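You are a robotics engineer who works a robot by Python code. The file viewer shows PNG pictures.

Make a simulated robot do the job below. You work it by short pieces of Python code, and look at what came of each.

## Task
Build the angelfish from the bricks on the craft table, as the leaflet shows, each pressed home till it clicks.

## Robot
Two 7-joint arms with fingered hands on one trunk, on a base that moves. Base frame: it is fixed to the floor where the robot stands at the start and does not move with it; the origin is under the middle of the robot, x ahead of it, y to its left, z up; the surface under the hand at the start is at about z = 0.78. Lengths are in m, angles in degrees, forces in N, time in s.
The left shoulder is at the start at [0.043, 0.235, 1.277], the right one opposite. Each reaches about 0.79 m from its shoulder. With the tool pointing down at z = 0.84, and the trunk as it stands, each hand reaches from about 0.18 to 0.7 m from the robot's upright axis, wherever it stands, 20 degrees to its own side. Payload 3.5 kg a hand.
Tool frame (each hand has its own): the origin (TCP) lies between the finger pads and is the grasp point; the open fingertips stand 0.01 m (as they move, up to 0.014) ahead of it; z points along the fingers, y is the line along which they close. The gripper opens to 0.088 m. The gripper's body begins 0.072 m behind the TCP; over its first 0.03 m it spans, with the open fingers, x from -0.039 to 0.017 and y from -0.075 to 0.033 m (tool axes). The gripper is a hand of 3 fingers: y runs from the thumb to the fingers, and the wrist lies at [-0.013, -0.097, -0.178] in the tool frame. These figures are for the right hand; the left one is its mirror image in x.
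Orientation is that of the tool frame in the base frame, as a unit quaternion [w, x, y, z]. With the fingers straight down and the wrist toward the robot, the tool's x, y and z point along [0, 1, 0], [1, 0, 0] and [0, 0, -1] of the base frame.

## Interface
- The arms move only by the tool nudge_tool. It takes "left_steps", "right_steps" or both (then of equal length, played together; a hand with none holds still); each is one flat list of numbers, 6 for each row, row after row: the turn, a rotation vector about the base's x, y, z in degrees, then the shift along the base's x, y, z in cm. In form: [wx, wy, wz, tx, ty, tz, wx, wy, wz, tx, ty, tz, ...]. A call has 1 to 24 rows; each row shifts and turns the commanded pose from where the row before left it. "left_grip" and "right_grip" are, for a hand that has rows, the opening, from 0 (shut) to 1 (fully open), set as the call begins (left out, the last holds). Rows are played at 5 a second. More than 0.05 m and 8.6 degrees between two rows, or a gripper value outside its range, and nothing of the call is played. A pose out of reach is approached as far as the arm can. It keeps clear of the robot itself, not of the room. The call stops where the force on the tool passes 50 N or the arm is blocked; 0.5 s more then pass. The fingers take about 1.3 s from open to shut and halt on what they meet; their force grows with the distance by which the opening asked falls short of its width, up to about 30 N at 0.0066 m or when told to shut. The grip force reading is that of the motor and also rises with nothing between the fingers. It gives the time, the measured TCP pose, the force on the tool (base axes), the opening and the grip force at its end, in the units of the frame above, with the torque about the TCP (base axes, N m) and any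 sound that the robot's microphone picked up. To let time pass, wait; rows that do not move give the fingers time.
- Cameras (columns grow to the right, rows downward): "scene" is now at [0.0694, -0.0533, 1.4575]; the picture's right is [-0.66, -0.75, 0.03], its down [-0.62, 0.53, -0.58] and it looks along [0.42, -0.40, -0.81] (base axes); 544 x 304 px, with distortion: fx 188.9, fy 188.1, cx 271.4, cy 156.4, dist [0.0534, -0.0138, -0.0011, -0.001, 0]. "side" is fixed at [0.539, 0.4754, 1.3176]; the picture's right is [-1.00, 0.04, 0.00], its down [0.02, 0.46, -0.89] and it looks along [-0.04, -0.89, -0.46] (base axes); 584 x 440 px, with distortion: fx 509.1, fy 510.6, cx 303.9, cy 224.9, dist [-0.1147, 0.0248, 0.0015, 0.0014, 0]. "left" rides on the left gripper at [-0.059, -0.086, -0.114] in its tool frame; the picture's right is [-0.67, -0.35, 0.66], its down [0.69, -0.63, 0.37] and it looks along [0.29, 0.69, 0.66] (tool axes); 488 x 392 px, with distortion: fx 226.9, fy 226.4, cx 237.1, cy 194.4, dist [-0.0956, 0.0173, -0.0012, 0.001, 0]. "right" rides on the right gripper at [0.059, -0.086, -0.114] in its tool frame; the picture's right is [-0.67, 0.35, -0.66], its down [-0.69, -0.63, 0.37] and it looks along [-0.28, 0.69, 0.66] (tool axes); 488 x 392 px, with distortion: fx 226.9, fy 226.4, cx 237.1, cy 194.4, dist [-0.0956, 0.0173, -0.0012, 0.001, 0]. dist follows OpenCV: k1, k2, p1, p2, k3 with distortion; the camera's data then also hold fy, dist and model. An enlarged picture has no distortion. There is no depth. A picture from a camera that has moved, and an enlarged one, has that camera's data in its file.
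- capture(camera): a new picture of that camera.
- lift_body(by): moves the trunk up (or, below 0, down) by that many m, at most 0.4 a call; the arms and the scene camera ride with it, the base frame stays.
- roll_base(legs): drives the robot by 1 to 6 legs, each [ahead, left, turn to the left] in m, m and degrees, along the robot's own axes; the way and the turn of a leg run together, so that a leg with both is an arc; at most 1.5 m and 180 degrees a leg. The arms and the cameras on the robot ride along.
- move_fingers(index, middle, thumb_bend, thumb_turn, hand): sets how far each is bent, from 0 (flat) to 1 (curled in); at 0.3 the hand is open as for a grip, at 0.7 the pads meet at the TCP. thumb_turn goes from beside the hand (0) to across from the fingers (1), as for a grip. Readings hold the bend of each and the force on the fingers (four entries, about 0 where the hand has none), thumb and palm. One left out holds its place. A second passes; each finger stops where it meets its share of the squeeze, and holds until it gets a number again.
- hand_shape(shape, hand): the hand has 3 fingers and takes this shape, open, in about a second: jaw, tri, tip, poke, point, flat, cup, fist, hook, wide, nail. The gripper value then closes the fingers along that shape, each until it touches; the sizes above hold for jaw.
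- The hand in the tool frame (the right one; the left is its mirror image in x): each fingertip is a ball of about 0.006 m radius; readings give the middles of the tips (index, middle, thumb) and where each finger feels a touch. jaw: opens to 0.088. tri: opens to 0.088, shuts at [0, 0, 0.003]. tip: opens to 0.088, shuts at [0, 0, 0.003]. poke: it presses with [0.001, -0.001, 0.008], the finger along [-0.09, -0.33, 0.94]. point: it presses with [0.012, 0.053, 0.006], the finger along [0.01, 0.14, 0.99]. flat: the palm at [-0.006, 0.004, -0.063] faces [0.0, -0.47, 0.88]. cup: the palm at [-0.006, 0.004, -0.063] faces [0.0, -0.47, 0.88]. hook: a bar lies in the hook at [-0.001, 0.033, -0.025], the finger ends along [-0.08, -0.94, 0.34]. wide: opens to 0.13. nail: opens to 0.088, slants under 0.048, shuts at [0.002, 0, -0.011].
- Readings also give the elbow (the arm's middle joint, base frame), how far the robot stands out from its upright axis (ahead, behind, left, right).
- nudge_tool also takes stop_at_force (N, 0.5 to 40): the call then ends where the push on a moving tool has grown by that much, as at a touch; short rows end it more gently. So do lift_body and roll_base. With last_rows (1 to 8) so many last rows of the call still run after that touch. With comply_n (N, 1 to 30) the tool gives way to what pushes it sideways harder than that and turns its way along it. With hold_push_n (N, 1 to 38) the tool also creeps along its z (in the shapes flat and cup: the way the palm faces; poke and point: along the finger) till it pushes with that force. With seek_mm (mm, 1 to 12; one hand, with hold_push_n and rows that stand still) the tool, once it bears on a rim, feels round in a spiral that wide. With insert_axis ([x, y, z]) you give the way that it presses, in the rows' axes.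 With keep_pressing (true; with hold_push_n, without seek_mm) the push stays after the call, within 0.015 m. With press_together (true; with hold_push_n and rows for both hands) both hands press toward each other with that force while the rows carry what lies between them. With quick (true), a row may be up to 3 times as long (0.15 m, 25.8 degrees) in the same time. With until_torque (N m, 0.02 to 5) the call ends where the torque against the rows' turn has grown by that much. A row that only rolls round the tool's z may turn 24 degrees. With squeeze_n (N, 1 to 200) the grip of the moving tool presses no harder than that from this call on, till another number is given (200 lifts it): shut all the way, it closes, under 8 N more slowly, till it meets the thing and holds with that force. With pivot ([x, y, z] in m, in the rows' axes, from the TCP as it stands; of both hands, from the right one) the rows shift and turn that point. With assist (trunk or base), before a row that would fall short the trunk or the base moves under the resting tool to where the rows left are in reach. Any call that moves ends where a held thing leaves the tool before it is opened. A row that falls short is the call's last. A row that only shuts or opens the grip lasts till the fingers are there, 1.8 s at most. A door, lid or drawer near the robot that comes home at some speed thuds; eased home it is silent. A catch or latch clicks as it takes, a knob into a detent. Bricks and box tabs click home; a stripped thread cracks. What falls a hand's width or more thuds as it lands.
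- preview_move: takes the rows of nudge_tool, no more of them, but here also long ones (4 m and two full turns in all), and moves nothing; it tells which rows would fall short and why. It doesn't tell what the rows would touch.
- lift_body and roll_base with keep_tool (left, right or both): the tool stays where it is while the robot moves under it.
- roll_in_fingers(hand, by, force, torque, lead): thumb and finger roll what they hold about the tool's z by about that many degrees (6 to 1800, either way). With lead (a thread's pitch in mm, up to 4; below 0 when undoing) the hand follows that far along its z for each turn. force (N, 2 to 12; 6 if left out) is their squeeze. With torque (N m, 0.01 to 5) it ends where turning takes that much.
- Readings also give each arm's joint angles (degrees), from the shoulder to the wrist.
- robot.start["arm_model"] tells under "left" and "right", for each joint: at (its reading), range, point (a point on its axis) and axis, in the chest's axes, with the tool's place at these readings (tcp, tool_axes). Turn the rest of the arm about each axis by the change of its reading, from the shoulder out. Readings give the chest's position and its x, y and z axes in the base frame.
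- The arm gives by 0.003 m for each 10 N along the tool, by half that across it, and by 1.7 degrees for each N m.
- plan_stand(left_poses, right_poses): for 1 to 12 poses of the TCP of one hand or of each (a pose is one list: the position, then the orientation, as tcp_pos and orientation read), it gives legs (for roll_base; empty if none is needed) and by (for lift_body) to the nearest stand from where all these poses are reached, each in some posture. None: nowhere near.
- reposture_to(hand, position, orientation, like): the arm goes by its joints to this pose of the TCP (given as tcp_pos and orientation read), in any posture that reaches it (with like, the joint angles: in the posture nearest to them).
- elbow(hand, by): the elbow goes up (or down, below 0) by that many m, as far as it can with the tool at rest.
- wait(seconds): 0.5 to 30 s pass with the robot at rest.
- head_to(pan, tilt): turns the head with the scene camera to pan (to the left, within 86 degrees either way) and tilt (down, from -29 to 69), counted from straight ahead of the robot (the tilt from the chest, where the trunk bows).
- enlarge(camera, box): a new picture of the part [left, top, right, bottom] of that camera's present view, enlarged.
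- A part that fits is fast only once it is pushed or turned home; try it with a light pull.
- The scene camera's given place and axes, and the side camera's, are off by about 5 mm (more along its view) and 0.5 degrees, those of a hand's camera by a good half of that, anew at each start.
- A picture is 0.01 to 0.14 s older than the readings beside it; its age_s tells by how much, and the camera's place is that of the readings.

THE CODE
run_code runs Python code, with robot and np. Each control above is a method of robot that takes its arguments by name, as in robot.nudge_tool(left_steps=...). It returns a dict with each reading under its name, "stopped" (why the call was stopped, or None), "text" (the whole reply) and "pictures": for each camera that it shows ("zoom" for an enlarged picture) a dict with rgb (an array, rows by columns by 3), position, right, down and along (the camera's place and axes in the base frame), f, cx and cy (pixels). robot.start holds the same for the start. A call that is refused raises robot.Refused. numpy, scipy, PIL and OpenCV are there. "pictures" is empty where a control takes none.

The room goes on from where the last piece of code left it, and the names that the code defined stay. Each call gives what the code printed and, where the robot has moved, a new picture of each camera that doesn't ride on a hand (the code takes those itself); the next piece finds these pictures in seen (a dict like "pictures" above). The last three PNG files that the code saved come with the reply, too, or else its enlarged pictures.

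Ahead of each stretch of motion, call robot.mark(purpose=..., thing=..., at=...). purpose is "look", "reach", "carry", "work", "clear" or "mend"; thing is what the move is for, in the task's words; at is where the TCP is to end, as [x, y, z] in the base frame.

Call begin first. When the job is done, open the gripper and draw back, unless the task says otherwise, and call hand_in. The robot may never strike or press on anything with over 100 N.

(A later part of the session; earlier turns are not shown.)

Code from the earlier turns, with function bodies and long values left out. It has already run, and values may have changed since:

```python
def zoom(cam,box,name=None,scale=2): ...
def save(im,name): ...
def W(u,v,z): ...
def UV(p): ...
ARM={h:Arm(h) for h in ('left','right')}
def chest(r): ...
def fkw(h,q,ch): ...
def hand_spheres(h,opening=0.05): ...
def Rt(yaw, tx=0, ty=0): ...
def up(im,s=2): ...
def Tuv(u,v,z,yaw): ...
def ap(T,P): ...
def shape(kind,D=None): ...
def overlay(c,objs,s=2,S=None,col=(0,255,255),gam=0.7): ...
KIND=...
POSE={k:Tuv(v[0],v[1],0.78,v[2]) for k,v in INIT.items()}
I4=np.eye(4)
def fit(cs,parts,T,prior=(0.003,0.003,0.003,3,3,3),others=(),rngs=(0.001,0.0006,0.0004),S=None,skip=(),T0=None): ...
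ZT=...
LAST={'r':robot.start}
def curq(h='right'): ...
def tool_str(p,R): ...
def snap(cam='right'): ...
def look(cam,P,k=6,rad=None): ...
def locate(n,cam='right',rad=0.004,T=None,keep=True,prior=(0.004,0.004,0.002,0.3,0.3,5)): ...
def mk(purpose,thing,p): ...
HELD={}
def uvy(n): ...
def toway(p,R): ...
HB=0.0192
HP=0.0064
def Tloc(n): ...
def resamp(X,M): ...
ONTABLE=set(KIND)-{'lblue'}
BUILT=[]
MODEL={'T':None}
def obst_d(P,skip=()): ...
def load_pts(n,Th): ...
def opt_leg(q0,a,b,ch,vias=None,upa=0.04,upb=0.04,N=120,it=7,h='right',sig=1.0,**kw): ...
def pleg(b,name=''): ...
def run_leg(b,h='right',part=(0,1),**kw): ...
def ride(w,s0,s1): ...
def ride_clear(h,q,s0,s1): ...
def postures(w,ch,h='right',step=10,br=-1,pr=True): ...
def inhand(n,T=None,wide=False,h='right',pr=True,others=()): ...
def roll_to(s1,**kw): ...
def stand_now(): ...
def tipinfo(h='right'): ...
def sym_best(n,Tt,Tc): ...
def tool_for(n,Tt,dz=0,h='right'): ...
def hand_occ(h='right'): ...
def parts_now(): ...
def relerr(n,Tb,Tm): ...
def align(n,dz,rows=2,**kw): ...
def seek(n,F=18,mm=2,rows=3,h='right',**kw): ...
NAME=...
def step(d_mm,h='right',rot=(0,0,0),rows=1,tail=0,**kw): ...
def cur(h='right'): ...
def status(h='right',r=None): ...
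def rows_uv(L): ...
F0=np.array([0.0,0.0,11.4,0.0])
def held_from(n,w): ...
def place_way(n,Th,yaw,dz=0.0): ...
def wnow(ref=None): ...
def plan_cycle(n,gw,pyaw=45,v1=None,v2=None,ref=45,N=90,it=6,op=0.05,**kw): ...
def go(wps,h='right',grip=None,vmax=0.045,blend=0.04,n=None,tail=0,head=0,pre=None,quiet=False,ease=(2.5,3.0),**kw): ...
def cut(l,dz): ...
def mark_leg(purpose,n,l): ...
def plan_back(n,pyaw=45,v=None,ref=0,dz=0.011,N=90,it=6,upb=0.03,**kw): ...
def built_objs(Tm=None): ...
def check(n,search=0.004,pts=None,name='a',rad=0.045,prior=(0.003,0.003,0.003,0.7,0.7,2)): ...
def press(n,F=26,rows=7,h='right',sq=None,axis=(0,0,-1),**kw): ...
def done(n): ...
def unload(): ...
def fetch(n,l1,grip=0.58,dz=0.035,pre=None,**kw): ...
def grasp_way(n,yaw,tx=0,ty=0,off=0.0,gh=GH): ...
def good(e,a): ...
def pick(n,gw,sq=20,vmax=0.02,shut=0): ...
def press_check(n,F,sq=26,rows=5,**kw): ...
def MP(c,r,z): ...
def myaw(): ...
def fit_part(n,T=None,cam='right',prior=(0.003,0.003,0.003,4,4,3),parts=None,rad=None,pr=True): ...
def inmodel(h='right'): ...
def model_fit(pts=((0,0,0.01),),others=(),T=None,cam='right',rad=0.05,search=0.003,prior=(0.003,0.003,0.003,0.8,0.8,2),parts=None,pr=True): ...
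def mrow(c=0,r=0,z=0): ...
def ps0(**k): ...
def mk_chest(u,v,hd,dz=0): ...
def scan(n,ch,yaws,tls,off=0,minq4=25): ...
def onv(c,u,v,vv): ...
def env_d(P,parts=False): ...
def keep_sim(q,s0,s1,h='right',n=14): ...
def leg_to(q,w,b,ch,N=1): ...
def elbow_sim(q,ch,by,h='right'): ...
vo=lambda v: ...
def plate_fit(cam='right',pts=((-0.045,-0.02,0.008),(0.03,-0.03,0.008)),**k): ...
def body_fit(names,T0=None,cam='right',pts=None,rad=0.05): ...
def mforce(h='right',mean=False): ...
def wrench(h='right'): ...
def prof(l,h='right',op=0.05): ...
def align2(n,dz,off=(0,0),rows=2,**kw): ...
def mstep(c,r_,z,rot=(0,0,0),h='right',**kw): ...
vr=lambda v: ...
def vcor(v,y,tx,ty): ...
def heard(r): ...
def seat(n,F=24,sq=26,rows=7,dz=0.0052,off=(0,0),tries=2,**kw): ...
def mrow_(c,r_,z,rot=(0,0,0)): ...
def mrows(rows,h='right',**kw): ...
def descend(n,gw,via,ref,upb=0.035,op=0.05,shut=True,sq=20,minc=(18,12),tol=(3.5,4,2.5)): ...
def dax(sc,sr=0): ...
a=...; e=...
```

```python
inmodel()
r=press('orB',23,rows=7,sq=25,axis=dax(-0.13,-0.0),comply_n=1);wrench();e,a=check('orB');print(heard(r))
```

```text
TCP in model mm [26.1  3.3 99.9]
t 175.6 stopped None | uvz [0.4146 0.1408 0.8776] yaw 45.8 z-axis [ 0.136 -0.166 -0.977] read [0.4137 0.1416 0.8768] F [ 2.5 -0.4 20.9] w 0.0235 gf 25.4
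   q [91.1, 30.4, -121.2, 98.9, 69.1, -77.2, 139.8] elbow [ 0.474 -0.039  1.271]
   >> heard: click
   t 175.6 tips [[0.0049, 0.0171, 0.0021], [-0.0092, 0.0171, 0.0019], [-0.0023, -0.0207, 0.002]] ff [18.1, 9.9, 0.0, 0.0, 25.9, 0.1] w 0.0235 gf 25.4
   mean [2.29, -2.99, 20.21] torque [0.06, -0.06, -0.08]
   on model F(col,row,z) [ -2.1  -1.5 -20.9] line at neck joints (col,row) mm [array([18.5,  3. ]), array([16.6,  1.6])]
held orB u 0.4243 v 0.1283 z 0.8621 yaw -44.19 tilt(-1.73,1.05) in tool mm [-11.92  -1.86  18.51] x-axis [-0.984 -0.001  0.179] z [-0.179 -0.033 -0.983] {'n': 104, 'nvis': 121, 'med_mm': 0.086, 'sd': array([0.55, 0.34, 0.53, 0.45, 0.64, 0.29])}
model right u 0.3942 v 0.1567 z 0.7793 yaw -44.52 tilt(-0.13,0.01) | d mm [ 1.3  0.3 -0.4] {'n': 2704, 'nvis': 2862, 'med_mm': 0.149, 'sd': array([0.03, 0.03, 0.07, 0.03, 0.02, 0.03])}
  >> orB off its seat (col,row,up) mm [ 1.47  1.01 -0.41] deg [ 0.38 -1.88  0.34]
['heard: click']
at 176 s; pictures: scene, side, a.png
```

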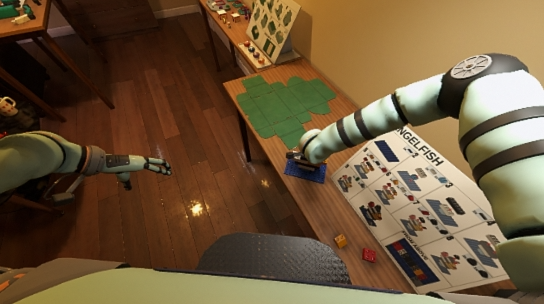

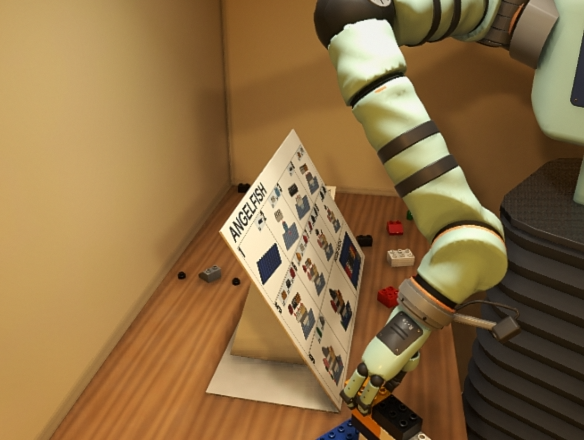

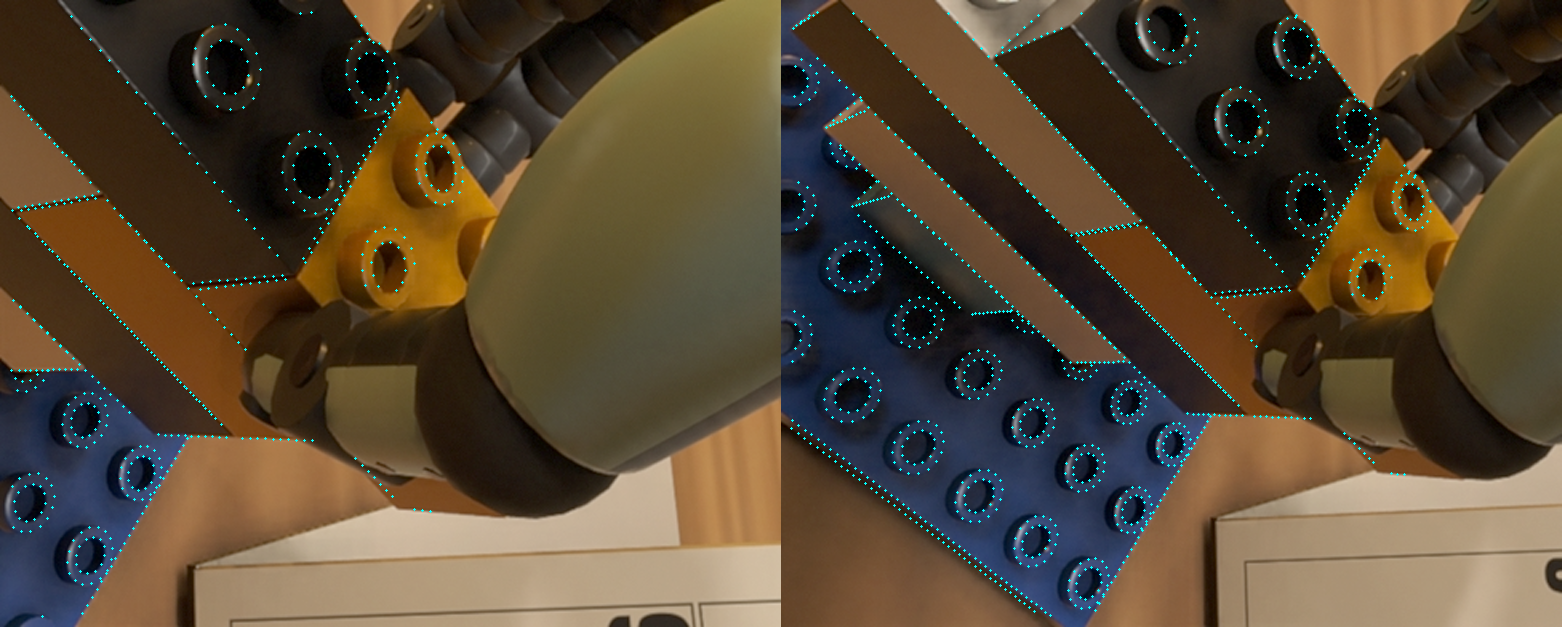

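```python
done('orB');ch=chest(LAST['r']);s0=stand_now();print(s0,F0)
chF=mk_chest(*F0)
print('left q',curq('left'),tool_str(*cur('left')))
for w1 in ([0.33,0.11,0.975,60,0,0],[0.35,0.10,0.975,75,0,0],[0.36,0.06,0.975,85,0,0]):
    w1=np.array(w1,float);l=opt_leg(curq(),wnow(45),w1,ch,upa=0.05,upb=0,N=60,it=4);q=l['Q'][-1];pleg(l)
    w2=ride(w1,s0,np.array(F0));print('  rides to',w2.round(3),ride_clear('right',q,s0,F0))
    gw=grasp_way('red4',43,0,-12,off=-0.003,gh=0.018)
    l=opt_leg(q,w2,gw,chF,upa=0,upb=0.05,skip=('red4',),N=80,it=5);pleg(l,'   red4')
print(ARM['left'].rng)
```

```text
[ 0.0475 -0.1732 57.3711 -0.0008] [ 0.   0.  11.4  0. ]
left q [-27.5  82.4   9.5 126.  113.  -54.7 -26.5] uvz [-0.0913  0.2518  0.9796] yaw 1.0 z-axis [-0.002  0.004 -1.   ]
 cost 0.21 arm/hand/self/joint/err/viol/len [184 100 112  17   0   0  16] qend [ 100   42 -116  127   60  -78  146]
  rides to [ 0.4   -0.006  0.976 14.029  0.     0.   ] [234. 111.]
   red4 cost 0.35 arm/hand/self/joint/err/viol/len [139  32 106  15   0   0  28] qend [  69   59 -130  113   -5  -54  123]
 cost 0.26 arm/hand/self/joint/err/viol/len [184 100 127  15   0   0  22] qend [  99   51 -118  129   46  -63  127]
  rides to [ 0.407 -0.028  0.976 29.029  0.     0.   ] [204. 104.]
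   red4 cost 0.31 arm/hand/self/joint/err/viol/len [139  32 100  15   0   0  26] qend [  67   60 -128  113   -5  -53  121]
 cost 0.57 arm/hand/self/joint/err/viol/len [184 100 108   9   0   0  28] qend [  98   60 -122  135   35  -55  117]
  rides to [ 0.385 -0.063  0.976 39.029  0.     0.   ] [192. 118.]
   red4 cost 0.54 arm/hand/self/joint/err/viol/len [139  32  97   9   0   0  23] qend [  66   61 -126  114   -4  -53  119]
[[ -66.  170.]
 [ -23.  147.]
 [-147.  147.]
 [   2.  144.]
 [-164.  164.]
 [-164.  164.]
 [-172.  172.]]
at 176 s; pictures: none, as the robot has not moved
```

```python
s=open('plan.py').read();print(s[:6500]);print(hand_spheres('right',0.05).round(3));print(hand_spheres('left',0.05).round(3)[-6:])
```

```text
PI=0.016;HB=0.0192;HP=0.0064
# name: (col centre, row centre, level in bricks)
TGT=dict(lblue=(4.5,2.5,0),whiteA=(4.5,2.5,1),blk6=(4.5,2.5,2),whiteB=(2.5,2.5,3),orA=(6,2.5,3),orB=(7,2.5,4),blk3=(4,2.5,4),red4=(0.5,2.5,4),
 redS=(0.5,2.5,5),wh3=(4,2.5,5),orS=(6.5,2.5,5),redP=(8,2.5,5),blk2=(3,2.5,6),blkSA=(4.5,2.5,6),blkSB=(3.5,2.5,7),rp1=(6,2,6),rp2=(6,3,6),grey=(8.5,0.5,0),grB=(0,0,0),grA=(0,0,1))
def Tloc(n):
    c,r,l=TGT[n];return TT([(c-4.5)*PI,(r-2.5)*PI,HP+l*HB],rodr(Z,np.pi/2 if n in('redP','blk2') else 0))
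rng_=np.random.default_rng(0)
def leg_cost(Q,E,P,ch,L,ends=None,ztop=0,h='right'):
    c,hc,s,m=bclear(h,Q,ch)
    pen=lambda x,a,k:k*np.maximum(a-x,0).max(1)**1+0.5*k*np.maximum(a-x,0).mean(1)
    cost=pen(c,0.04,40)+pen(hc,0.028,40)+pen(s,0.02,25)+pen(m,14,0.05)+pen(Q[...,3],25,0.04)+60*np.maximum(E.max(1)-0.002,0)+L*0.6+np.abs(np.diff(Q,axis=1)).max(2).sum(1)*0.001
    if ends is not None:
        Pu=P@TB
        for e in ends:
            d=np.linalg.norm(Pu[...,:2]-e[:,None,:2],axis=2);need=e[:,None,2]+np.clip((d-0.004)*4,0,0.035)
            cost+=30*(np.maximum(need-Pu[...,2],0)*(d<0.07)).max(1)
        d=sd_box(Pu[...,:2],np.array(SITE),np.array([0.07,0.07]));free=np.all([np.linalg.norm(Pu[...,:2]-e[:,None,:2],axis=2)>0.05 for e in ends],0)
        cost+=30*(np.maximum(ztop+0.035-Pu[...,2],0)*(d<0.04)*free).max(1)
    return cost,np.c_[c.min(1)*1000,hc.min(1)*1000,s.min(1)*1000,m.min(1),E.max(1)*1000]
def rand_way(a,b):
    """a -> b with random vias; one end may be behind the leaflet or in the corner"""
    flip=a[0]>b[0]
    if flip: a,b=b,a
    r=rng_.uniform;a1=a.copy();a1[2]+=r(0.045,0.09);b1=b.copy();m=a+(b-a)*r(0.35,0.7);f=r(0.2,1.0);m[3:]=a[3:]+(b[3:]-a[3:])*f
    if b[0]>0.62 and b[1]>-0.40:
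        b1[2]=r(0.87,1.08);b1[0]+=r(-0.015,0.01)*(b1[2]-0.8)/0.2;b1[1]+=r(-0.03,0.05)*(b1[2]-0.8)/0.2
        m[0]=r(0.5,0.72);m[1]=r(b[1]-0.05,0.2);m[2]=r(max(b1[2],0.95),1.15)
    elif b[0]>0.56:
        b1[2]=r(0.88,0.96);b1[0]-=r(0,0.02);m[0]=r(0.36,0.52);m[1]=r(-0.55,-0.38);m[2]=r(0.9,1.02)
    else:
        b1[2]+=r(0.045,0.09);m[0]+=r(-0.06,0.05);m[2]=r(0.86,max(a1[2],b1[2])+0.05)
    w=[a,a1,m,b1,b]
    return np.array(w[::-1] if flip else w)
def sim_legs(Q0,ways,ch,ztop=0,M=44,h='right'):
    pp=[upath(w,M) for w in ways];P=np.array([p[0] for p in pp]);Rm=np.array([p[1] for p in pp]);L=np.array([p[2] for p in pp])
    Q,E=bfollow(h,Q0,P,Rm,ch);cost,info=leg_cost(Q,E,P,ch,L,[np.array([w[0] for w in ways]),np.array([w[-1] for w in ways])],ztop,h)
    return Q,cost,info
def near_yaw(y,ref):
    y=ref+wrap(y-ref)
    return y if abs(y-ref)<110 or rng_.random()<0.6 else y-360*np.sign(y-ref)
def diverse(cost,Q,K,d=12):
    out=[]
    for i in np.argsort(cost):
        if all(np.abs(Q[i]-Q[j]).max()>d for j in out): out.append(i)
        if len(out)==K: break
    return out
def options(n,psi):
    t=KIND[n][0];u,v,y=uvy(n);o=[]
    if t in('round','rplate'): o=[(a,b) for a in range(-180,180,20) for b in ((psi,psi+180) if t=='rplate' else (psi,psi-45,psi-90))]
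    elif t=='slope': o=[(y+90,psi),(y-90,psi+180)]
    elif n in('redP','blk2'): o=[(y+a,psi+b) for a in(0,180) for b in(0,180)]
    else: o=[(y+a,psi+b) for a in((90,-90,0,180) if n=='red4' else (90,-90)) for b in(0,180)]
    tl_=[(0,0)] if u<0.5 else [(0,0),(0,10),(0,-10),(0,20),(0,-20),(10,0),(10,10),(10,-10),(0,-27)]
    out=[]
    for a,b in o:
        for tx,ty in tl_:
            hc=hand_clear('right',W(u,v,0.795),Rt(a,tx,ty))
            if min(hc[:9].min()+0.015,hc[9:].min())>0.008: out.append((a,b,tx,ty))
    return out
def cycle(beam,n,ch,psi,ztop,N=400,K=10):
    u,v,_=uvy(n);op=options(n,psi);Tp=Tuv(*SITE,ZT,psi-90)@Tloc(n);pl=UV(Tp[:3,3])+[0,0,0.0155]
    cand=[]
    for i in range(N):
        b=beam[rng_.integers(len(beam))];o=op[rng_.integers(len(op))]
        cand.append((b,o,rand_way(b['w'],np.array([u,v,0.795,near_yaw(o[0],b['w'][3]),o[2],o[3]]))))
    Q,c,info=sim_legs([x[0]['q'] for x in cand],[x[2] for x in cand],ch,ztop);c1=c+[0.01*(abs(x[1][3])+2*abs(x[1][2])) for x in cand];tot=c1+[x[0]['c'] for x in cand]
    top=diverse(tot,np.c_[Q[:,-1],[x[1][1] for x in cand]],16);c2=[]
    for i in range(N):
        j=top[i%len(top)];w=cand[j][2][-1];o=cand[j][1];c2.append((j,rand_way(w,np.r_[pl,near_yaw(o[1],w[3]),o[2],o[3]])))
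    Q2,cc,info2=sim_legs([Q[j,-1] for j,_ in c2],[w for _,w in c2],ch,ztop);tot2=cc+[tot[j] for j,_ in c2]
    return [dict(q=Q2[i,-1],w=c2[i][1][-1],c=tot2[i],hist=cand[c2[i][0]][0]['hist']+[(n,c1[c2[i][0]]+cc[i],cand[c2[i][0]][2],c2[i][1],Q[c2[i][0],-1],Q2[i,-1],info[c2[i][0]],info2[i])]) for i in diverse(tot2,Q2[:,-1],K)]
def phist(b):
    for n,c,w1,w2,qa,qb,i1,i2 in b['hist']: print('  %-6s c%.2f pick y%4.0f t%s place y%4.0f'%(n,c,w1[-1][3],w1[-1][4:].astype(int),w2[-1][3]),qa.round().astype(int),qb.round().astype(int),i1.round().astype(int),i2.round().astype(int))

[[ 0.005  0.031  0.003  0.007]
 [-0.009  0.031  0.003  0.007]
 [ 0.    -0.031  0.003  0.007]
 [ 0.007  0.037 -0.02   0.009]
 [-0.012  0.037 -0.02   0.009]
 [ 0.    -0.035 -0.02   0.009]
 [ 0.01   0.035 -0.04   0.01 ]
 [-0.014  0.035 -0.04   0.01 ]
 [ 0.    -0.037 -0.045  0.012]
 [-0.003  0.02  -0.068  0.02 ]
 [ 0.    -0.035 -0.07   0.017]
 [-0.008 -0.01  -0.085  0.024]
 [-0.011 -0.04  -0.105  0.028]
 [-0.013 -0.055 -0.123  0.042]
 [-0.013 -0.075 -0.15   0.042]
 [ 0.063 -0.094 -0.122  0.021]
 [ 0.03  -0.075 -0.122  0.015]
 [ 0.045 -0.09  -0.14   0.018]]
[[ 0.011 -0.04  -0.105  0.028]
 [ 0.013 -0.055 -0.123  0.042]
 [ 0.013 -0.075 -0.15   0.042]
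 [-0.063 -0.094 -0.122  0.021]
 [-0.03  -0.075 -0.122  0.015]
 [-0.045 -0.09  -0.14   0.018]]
at 176 s; pictures: none, as the robot has not moved
```

```python
def all_spheres(h,q,ch,op=0.05):
    p,R,P,A=fkw(h,q,ch);H=hand_spheres(h,op);S_=[np.c_[H[:,:3]@R.T+p,H[:,3]]]
    for a,b,r0,r1 in ((P[1],P[3],0.06,0.05),(P[3],P[5],0.05,0.048)):
        t=np.linspace(0,1,8)[:,None];S_.append(np.c_[a*(1-t)+b*t,r0*(1-t)+r1*t])
    return np.vstack(S_)
def arms_gap(qr,ql,ch,opr=0.04,opl=0.0):
    A=all_spheres('right',qr,ch,opr);Bq=all_spheres('left',ql,ch,opl);d=np.linalg.norm(A[:,None,:3]-Bq[None,:,:3],axis=2)-A[:,None,3]-Bq[None,:,3];i=np.unravel_index(d.argmin(),d.shape);return round(d.min()*1000),i
PK=np.array([-0.001,-0.001,0.008])
def poke_way(c,r_,z,yaw,tx=-19.3,ty=-5.5):
    R=Rt(yaw,tx,ty);return np.r_[UV(ap(MODEL['T'],[c,r_,z])-R@PK),yaw,tx,ty]
print(Rt(-100,-19.3,-5.5)@np.array([0.09,-0.33,0.94]))
w1=np.array([0.35,0.10,0.975,75,0,0]);l=opt_leg(curq(),wnow(45),w1,ch,upa=0.05,upb=0,N=60,it=4);q=l['Q'][-1];w2=ride(w1,s0,np.array(F0))
gw=grasp_way('red4',43,0,-12,off=-0.003,gh=0.018);la=opt_leg(q,w2,gw,chF,upa=0,upb=0.05,skip=('red4',),N=80,it=5);pleg(la,'red4')
Th=held_from('red4',gw);pw=place_way('red4',Th,45,0.006);print(pw)
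lb=opt_leg(la['Q'][-1],gw,pw,chF,upa=0.04,upb=0.035,skip=('red4',),load=load_pts('red4',Th),N=80,it=5,op=0.03,endm=0.01);pleg(lb,'back');qr=lb['Q'][-1]
print('right elbow',UV(fkw('right',qr,chF)[2][3]).round(3))
wl0=ride(toway(*cur('left')),s0,np.array(F0));print(wl0)
for yaw in (-70,-85,-100,-115,-130,-145):
    wl=poke_way(0.008,0.008,HP+5*HB+0.0043,yaw)
    l=opt_leg(curq('left'),wl0,wl,chF,upa=0,upb=0.04,N=60,it=4,h='left',op=0.0);pleg(l,'left %d'%yaw);print('    gap',arms_gap(qr,l['Q'][-1],chF),'elbow',UV(fkw('left',l['Q'][-1],chF)[2][3]).round(3))
```

```text
[-0.0007 -0.0004 -1.0003]
red4 cost 0.30 arm/hand/self/joint/err/viol/len [139  32 101  15   0   0  25] qend [  67   60 -128  114   -4  -53  120]
[  0.3503   0.2024   0.886   45.4791  -0.0804 -12.0978]
back cost 0.50 arm/hand/self/joint/err/viol/len [139  38  70  19   0   0  48] qend [  87    3 -106   87   58  -75  110]
right elbow [ 0.344 -0.079  1.216]
[  0.2091   0.3952   0.9804 -44.9597   0.1027   0.2348]
left -70 cost 0.42 arm/hand/self/joint/err/viol/len [193 119 194  18   0   0  33] qend [ 31  34 -36  86 113 -69 -41]
    gap (0, (np.int64(7), np.int64(10))) elbow [0.114 0.408 1.048]
left -85 cost 0.44 arm/hand/self/joint/err/viol/len [193 118 192  18   0   0  34] qend [ 38  31 -39  74 126 -84 -50]
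    gap (10, (np.int64(7), np.int64(10))) elbow [0.151 0.394 1.063]
left -100 cost 0.48 arm/hand/self/joint/err/viol/len [193 117 184  18   0   0  36] qend [  46   27  -43   61  137 -100  -57]
    gap (23, (np.int64(7), np.int64(8))) elbow [0.189 0.369 1.081]
left -115 cost 0.55 arm/hand/self/joint/err/viol/len [163 117 171  17   0   0  44] qend [  55   21  -47   45  146 -117  -63]
    gap (37, (np.int64(7), np.int64(8))) elbow [0.226 0.333 1.104]
left -130 cost 1.08 arm/hand/self/joint/err/viol/len [129 109 145   9   1   0  55] qend [  65    9  -51   19  154 -137  -71]
    gap (33, (np.int64(33), np.int64(27))) elbow [0.261 0.263 1.137]
left -145 cost 2.57 arm/hand/self/joint/err/viol/len [100  99 142   1  20   0  62] qend [  65    8  -50   24  161 -155  -61]
    gap (26, (np.int64(33), np.int64(27))) elbow [0.261 0.259 1.136]
at 176 s; pictures: none, as the robot has not moved
```

```python
print({n:np.round(uvy(n),3) for n in ONTABLE})
def sim_seq(q,a,seq,ch_):
    for n,yaw,tx,ty,off,v in seq:
        gw=grasp_way(n,yaw,tx,ty,off=off,gh=0.017)
        la=opt_leg(q,a,gw,ch_,vias=v,upa=0.035,upb=0.05,skip=(n,),N=70,it=5,endm=0.01);pleg(la,n+' there')
        Th=held_from(n,gw);pw=place_way(n,Th,45,0.006)
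        lb=opt_leg(la['Q'][-1],gw,pw,ch_,vias=v and v[::-1],upa=0.04,upb=0.035,skip=(n,),load=load_pts(n,Th),N=70,it=5,op=0.03,endm=0.01);pleg(lb,n+' back ');print('      place',pw.round(3));q=lb['Q'][-1];a=pw
    return q,a
vf=[[0.36,0.05,0.93],[0.37,-0.22,0.88],[0.38,-0.42,0.87]]
seq=[('redS',193,0,-12,0.004,vf),('wh3',106,0,0,0,None),('orS',-1,0,0,0.004,None),('redP',114,0,0,0,None),('blkSA',12,0,0,0.004,None)]
q_,a_=sim_seq(qr,pw,seq,chF)
```

```text
{'blk2': array([ 0.773, -0.632,  5.042]), 'rp2': array([ 0.679, -0.206, -2.847]), 'grB': array([ 0.696, -0.595,  0.   ]), 'blkSB': array([ 0.611, -0.612, 14.592]), 'wh3': array([ 0.368, -0.335, 16.309]), 'redS': array([  0.378,  -0.467, 102.865]), 'rp1': array([ 0.789, -0.209,  0.903]), 'blkSA': array([  0.446,  -0.403, -77.926]), 'orS': array([  0.338,  -0.122, -90.594]), 'red4': array([ 0.389, -0.194, 43.304]), 'redP': array([ 0.334, -0.272, 24.521]), 'grA': array([ 0.342, -0.542, -5.463]), 'grey': array([  0.735,  -0.22 , -34.042])}
redS there cost 1.06 arm/hand/self/joint/err/viol/len [69 35 95 22  2  0 92] qend [  59   63 -124   52  -69   86  -51]
redS back  cost 1.05 arm/hand/self/joint/err/viol/len [69 35 81 21  2  0 90] qend [  85    4 -101   89   60  -80  108]
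      place [  0.345   0.207   0.904  45.479  -0.08  -12.098]
wh3 there cost 0.69 arm/hand/self/joint/err/viol/len [90 69 66 17  1  0 59] qend [  59   74 -118   83  -24   46   28]
wh3 back  cost 0.60 arm/hand/self/joint/err/viol/len [ 90  69 123  18   1   0  56] qend [  97   14 -117   95   49  -48  117]
      place [ 0.389  0.164  0.905 45.479 -0.08  -0.098]
orS there cost 0.75 arm/hand/self/joint/err/viol/len [146  79  24  15   0   0  49] qend [  55   47 -110  119   33  -95  157]
orS back  cost 0.49 arm/hand/self/joint/err/viol/len [146  88  24  15   0   0  35] qend [  82   24 -101   96   51  -56   98]
      place [ 0.415  0.139  0.905 45.479 -0.08  -0.098]
redP there cost 0.62 arm/hand/self/joint/err/viol/len [86 86 85 18  0  0 50] qend [  66   70 -127   94  -22   35   32]
redP back  cost 1.43 arm/hand/self/joint/err/viol/len [86 51 35 10  2  0 96] qend [  45  -12  -41   66   44 -148  161]
      place [  0.436   0.117   0.905 -44.521  -0.098   0.08 ]
blkSA there cost 0.91 arm/hand/self/joint/err/viol/len [105  26  36  10   1   0  60] qend [ 10  78 -53  92  30 -17  64]
blkSA back  cost 0.65 arm/hand/self/joint/err/viol/len [101  36 124  16   1   0  64] qend [ 52  16 -65  97  50 -86  74]
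      place [ 0.392  0.162  0.924 45.479 -0.08  -0.098]
at 176 s; pictures: none, as the robot has not moved
```

```python
w1=np.array([0.35,0.10,0.975,72,0,0]);l=opt_leg(curq(),wnow(45),w1,ch,upa=0.05,upb=0,N=100,it=6);pleg(l)
mk('clear',NAME['orB'],W(*w1[:3]));r=run_leg(l,grip=0.58,pre=unload()+[(0,0,0)],vmax=0.045)
Tm,cs=model_fit([(-0.045,-0.015,0.008),(0.02,-0.012,0.06)],rad=0.06);MODEL['T']=Tm
def fit_part(n,T=None,cam='right',prior=(0.003,0.003,0.003,4,4,3),rad=None,pr=True):
    T=MODEL['T']@Tloc(n) if T is None else T;c=look(cam,ap(T,[0,0,0.01]),rad=rad or shape(KIND[n])['rad']*1.1)
    oth=[(KIND[m],MODEL['T']@Tloc(m)) for m in set(BUILT)-{n}]+[(KIND['plate'],MODEL['T'])]
    T1,info=fit([c],[(KIND[n],I4)],T,prior=prior,others=oth,rngs=(0.002,0.0012,0.0008,0.0005,0.0003))
    if pr: print(n,info);relerr(n,T1,MODEL['T'])
    return T1,c
T,c=fit_part('orB')
cz=look('side',ap(MODEL['T'],[0.02,0,0.09]),k=6)
save(np.hstack([overlay(c_,built_objs(),1.6) for c_ in (cs[1],c)]),'a');save(up(cz['rgb'],2),'b')
```

```text
cost 0.24 arm/hand/self/joint/err/viol/len [184 100 124  15   0   0  20] qend [  99   50 -118  129   48  -66  131]
t 178.0 stopped None | uvz [0.3489 0.0985 0.9736] yaw 72.4 z-axis [-0.001 -0.011 -1.   ] read [0.3477 0.1006 0.9722] F [0.8 0.4 0.7] w 0.0498 gf 0.1
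   q [98.5, 49.2, -117.3, 129.1, 49.0, -67.1, 130.7] elbow [ 0.523 -0.103  1.336]
   rows 10 err mm [-1.1 -1.5 -1.4] deg [-0.62  0.07  0.42]
model right u 0.3940 v 0.1551 z 0.7796 yaw -44.46 tilt(-0.19,-0.06) | d mm [-0.2 -1.5  0.3] {'n': 3055, 'nvis': 3125, 'med_mm': 0.155, 'sd': array([0.04, 0.07, 0.14, 0.04, 0.03, 0.04])}
orB {'n': 112, 'nvis': 116, 'med_mm': 0.037, 'sd': array([0.25, 1.28, 1.35, 0.62, 0.63, 0.39])}
  >> orB off its seat (col,row,up) mm [-0.03  0.56 -0.25] deg [ 0.34 -0.24  0.48]
at 178 s; pictures: scene, side, a.png, b.png
```

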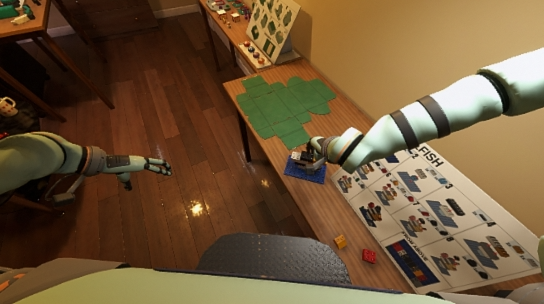

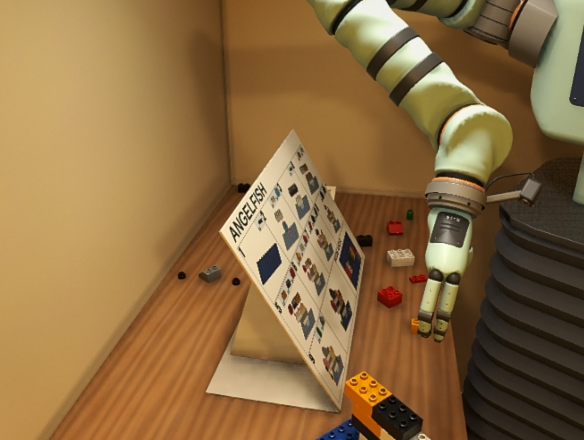

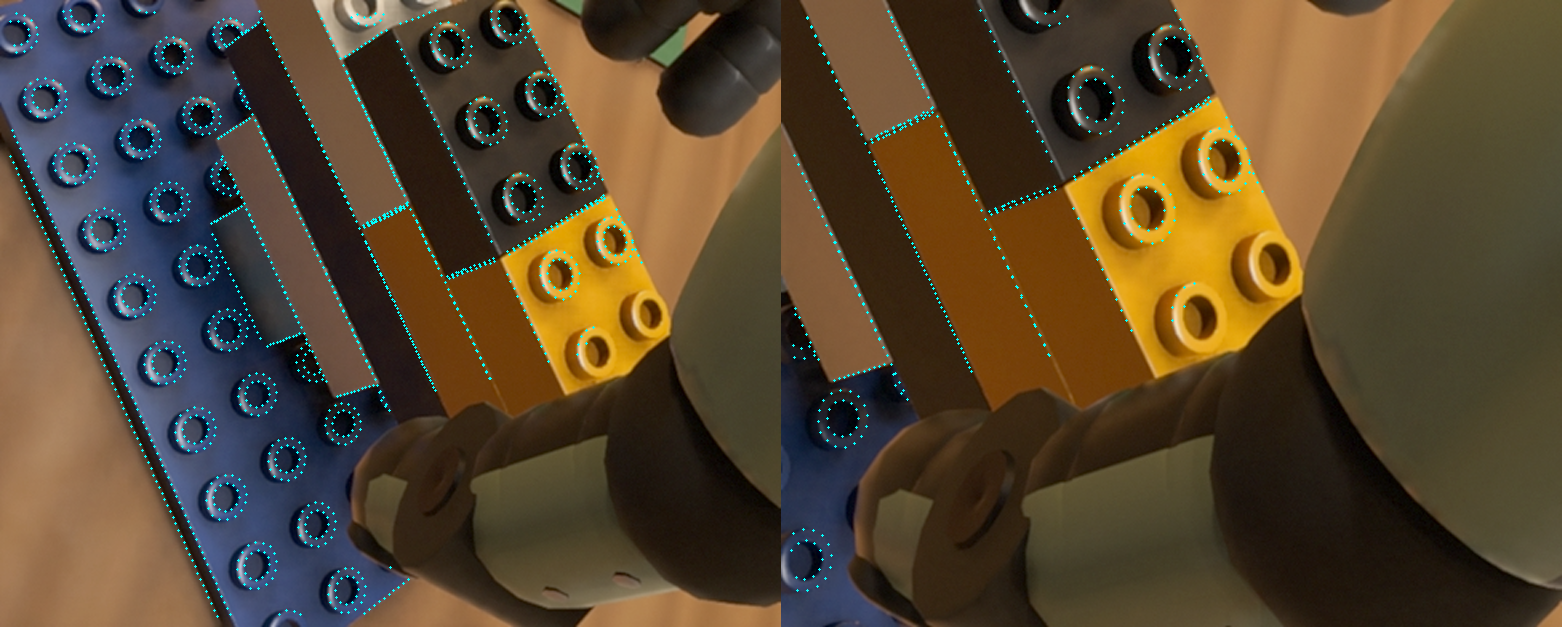

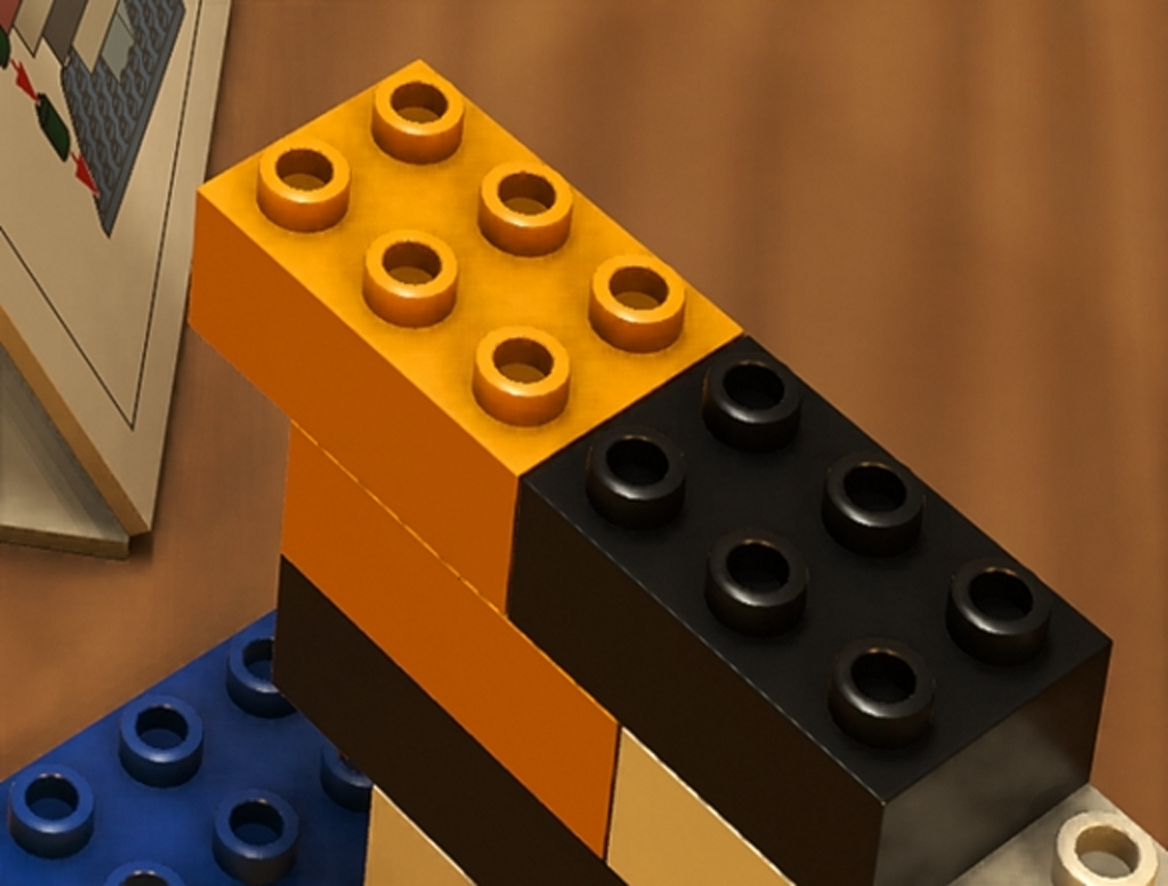

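```python
w2=ride(wnow(72),stand_now(),np.array(F0));print(w2,ride_clear('right',curq(),stand_now(),F0))
mk('reach',NAME['red4'],W(*w2[:3]));r=roll_to(F0);status('left')
T,c=locate('red4',rad=0.008,prior=(0.006,0.006,0.003,0.4,0.4,5));save(overlay(c,[(KIND['red4'],T)],1.5),'a');save(up(snap('right')['rgb'],2),'b');save(up(snap('left')['rgb'],2),'c')
```

```text
[ 0.4002 -0.0275  0.9736 26.4502  0.6092 -0.1229] [212. 108.]
leg [0.0555, 0.1738, -45.97] stand [ 0.0047 -0.0026 11.3253  0.0002]
t 180.7 stopped None | uvz [ 0.4076 -0.03    0.9738] yaw 26.2 z-axis [-0.011 -0.005 -1.   ] read [ 0.407  -0.0284  0.9729] F [ 0.   0.  -0.2] w 0.0498 gf 0.1
   q [98.5, 49.3, -117.4, 129.1, 49.0, -67.0, 130.7] elbow [ 0.38  -0.295  1.338]
t 180.7 stopped None | uvz [0.212  0.3927 0.9811] yaw -45.1 z-axis [-0.004  0.003 -1.   ] read [0.212  0.3927 0.9811] F [-0.4 -1.   0.6] w 0.0876 gf 0.1
   q [-27.4, 82.3, 9.2, 126.0, 112.8, -54.6, -26.5] elbow [-0.124  0.518  1.227]
red4 right u 0.3903 v -0.1957 z 0.7787 yaw 43.24 tilt(-0.03,0.12) | d mm [ 1.  -1.9 -0.7] {'n': 113, 'nvis': 115, 'med_mm': 0.058, 'sd': array([0.32, 1.27, 1.95, 0.36, 0.31, 0.32])}
at 181 s; pictures: scene, side, a.png, b.png, c.png
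```

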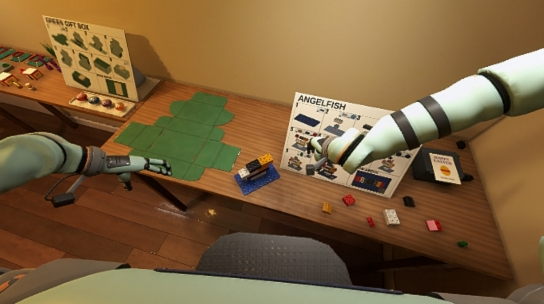

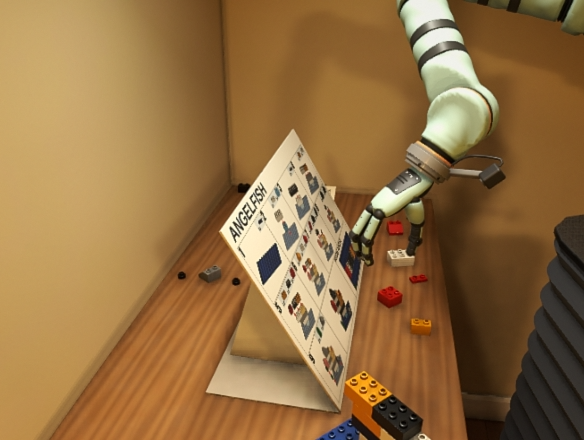

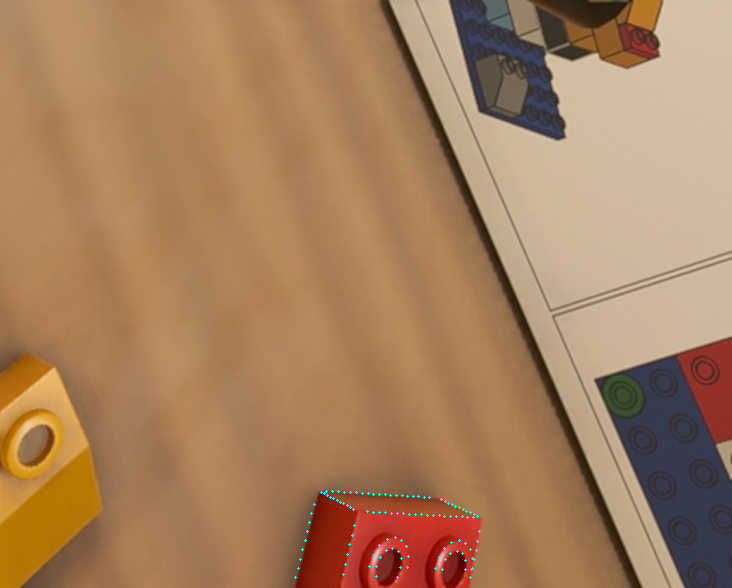

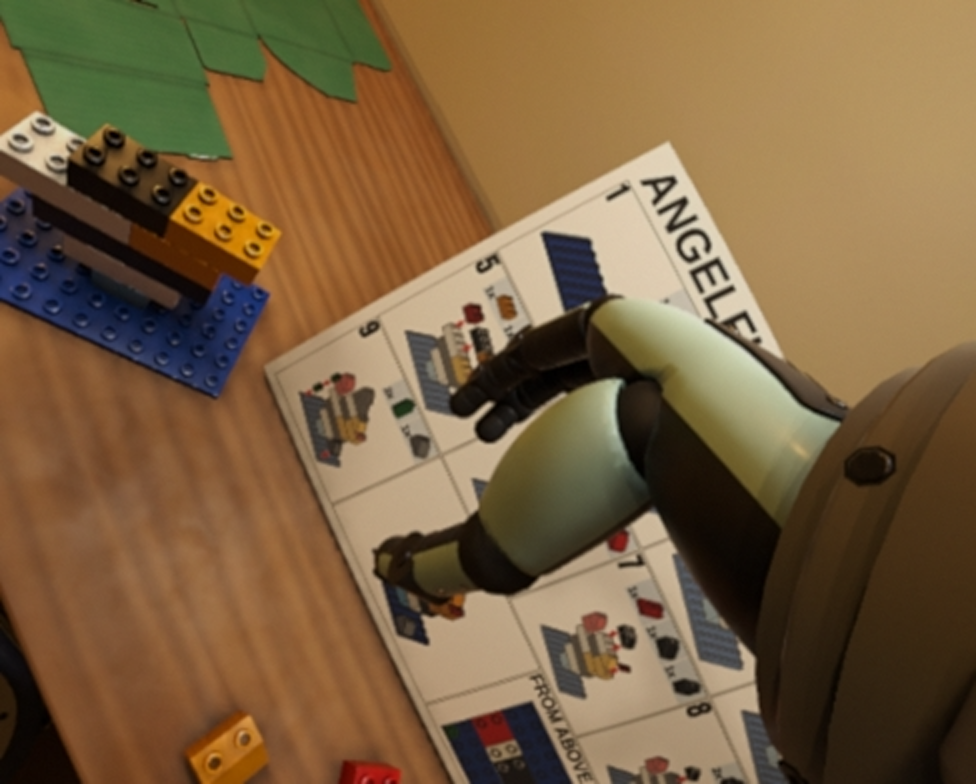

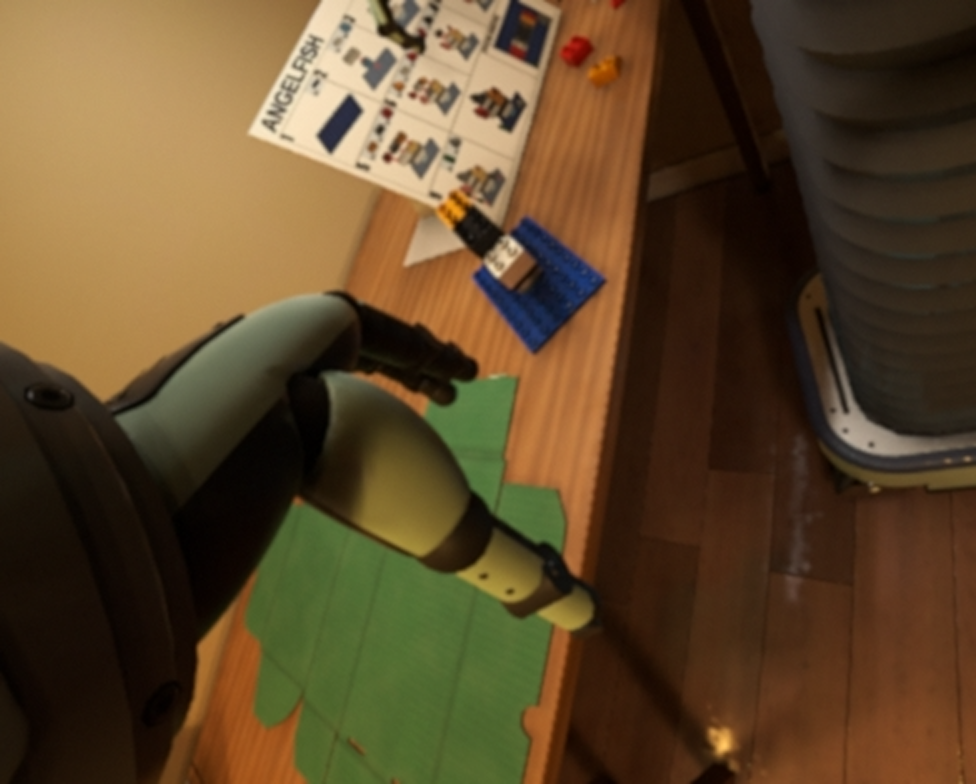

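```python
z1=zoom('right',[195,140,275,215]);z2=zoom('right',[140,165,220,240]);z3=zoom('right',[265,275,355,355])
rot=lambda z:np.ascontiguousarray(np.rot90(z['rgb'],1))
save(up(np.hstack([rot(z1),rot(z2),rot(z3)]),1.3),'a')
z4=zoom('scene',[285,120,345,175]);z5=zoom('scene',[330,150,410,200]);save(np.hstack([up(z4['rgb'],1.5),up(z5['rgb'],1.5)]),'b')
```

```text
at 181 s; pictures: a.png, b.png
```

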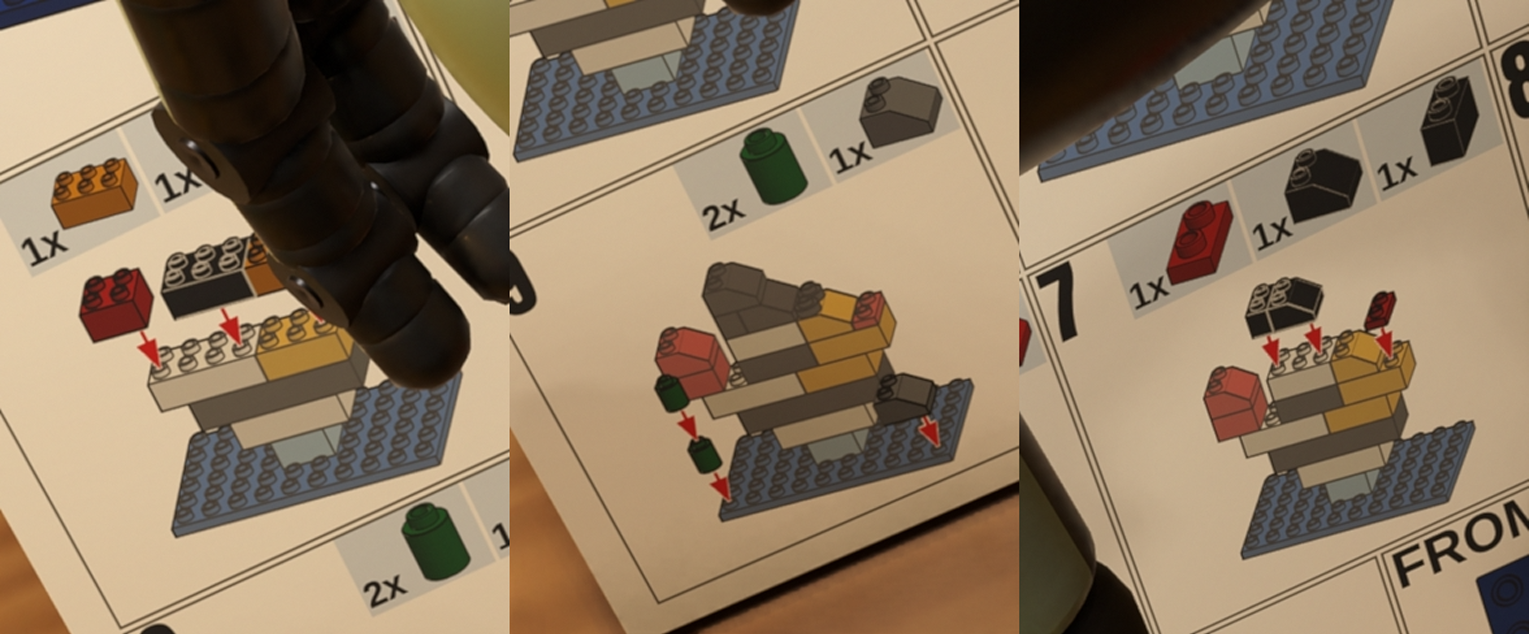

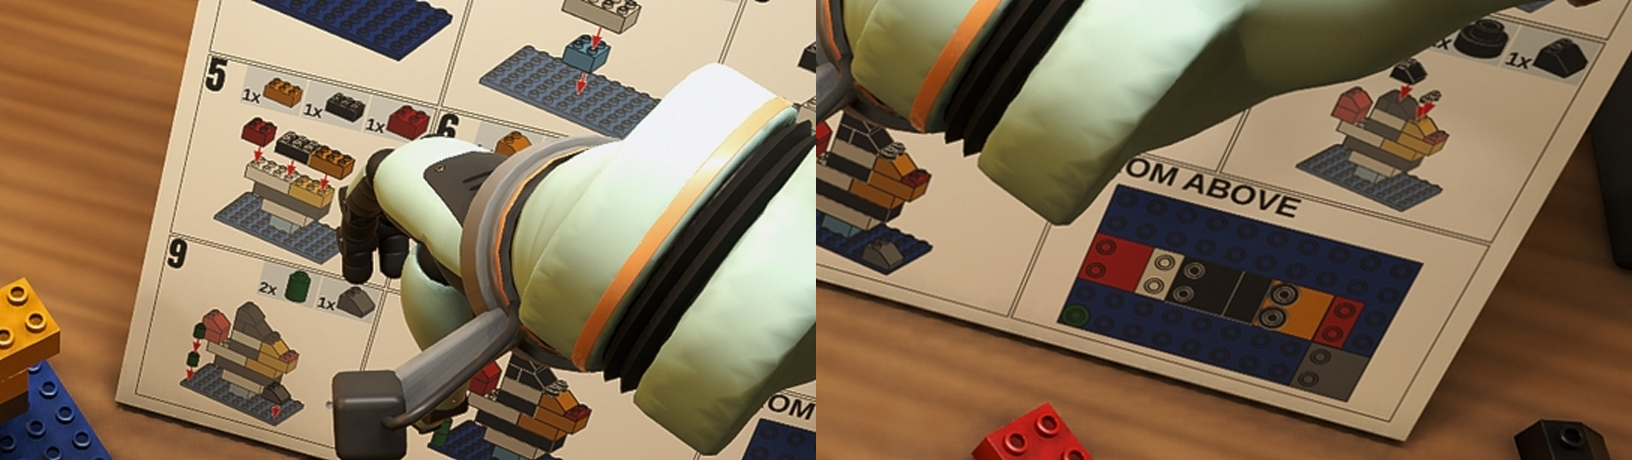

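```python
POSE['red4']=Tuv(0.3900,-0.1950,ZT,43.24)
gw=grasp_way('red4',43,0,-12,off=-0.003,gh=0.0175);ch=chest(LAST['r'])
l1=opt_leg(curq(),wnow(30),gw,ch,upa=0,upb=0.05,skip=('red4',),N=100,it=6,endm=0.01);pleg(l1)
l=cut(l1,0.04);mark_leg('reach','red4',l);r=run_leg(l,grip=0.58,vmax=0.048)
T,c=locate('red4',rad=0.005,prior=(0.004,0.004,0.004,0.4,0.4,5));POSE['red4']=T
gw=grasp_way('red4',43,0,-12,off=-0.003,gh=0.0175)
descend('red4',gw,list(gw[:3]+[0,0,0.026]),43,upb=0.018,minc=(18,12))
```

```text
cost 0.33 arm/hand/self/joint/err/viol/len [138  31 102  15   0   0  27] qend [  63   62 -122  114   -3  -53  115]
t 182.8 stopped None | uvz [ 0.3988 -0.1825  0.8338] yaw 43.8 z-axis [ 0.122 -0.129 -0.984] read [ 0.3974 -0.1829  0.8324] F [-0.6 -0.9 -0.6] w 0.0498 gf 0.0
   q [69.4, 65.3, -123.3, 119.9, 1.7, -51.1, 111.7] elbow [ 0.329 -0.412  1.24 ]
   rows 8 err mm [-0.9  2.8 -1. ] deg [ 0.06 -0.11  0.13]
red4 right u 0.3905 v -0.1940 z 0.7782 yaw 43.10 tilt(-0.15,0.13) | d mm [ 0.5  1.  -1.1] {'n': 228, 'nvis': 234, 'med_mm': 0.05, 'sd': array([0.18, 0.19, 0.31, 0.24, 0.22, 0.18])}
 cost 0.05 arm/hand/self/joint/err/viol/len [137  30 102  24   0   0   4] qend [  63   62 -122  114   -3  -53  115]
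t 183.7 stopped None | uvz [ 0.3928 -0.1949  0.7972] yaw 43.0 z-axis [ 0.141 -0.156 -0.978] read [ 0.3927 -0.1925  0.7949] F [ 0.4 -1.5  0.1] w 0.0498 gf 0.1
   q [63.4, 61.9, -122.4, 114.7, -2.0, -54.1, 114.7] elbow [ 0.326 -0.409  1.206]
   rows 2 err mm [ 0.2 -1.6  1.7] deg [-0.26  0.03 -0.05]
red4 right u 0.3906 v -0.1957 z 0.7797 yaw 43.21 tilt(-0.17,0.24) | d mm [ 0.1 -1.7  1.4] {'n': 182, 'nvis': 184, 'med_mm': 0.071, 'sd': array([0.33, 0.24, 0.33, 0.24, 0.25, 0.23])}
in tool [ 4.5 -2.1 16.9] expected [ 4.4 -2.  16.6]
t 185.2 stopped None | uvz [ 0.3927 -0.1949  0.7973] yaw 43.0 z-axis [ 0.141 -0.157 -0.978] read [ 0.3926 -0.1926  0.7951] F [0.2 0.9 0.3] w 0.0287 gf 19.7
   q [63.5, 62.0, -122.4, 114.8, -2.0, -54.1, 114.7] elbow [ 0.325 -0.409  1.204]
   tips [[0.0051, 0.0174, 0.0031], [-0.0086, 0.0189, 0.0027], [-0.0004, -0.0216, 0.0019]] ff [4.0, 1.6, 0.0, 0.0, 5.7, 0.0]
held red4 u 0.3901 v -0.1963 z 0.7799 yaw 42.99 tilt(-0.21,0.52) in tool mm [ 4.42 -2.85 16.82] x-axis [-0.001  1.    -0.   ] z [-0.202 -0.    -0.979] {'n': 155, 'nvis': 158, 'med_mm': 0.064, 'sd': array([0.41, 0.28, 0.4 , 0.33, 0.35, 0.26])}
at 185 s; pictures: scene, side, a.png
```

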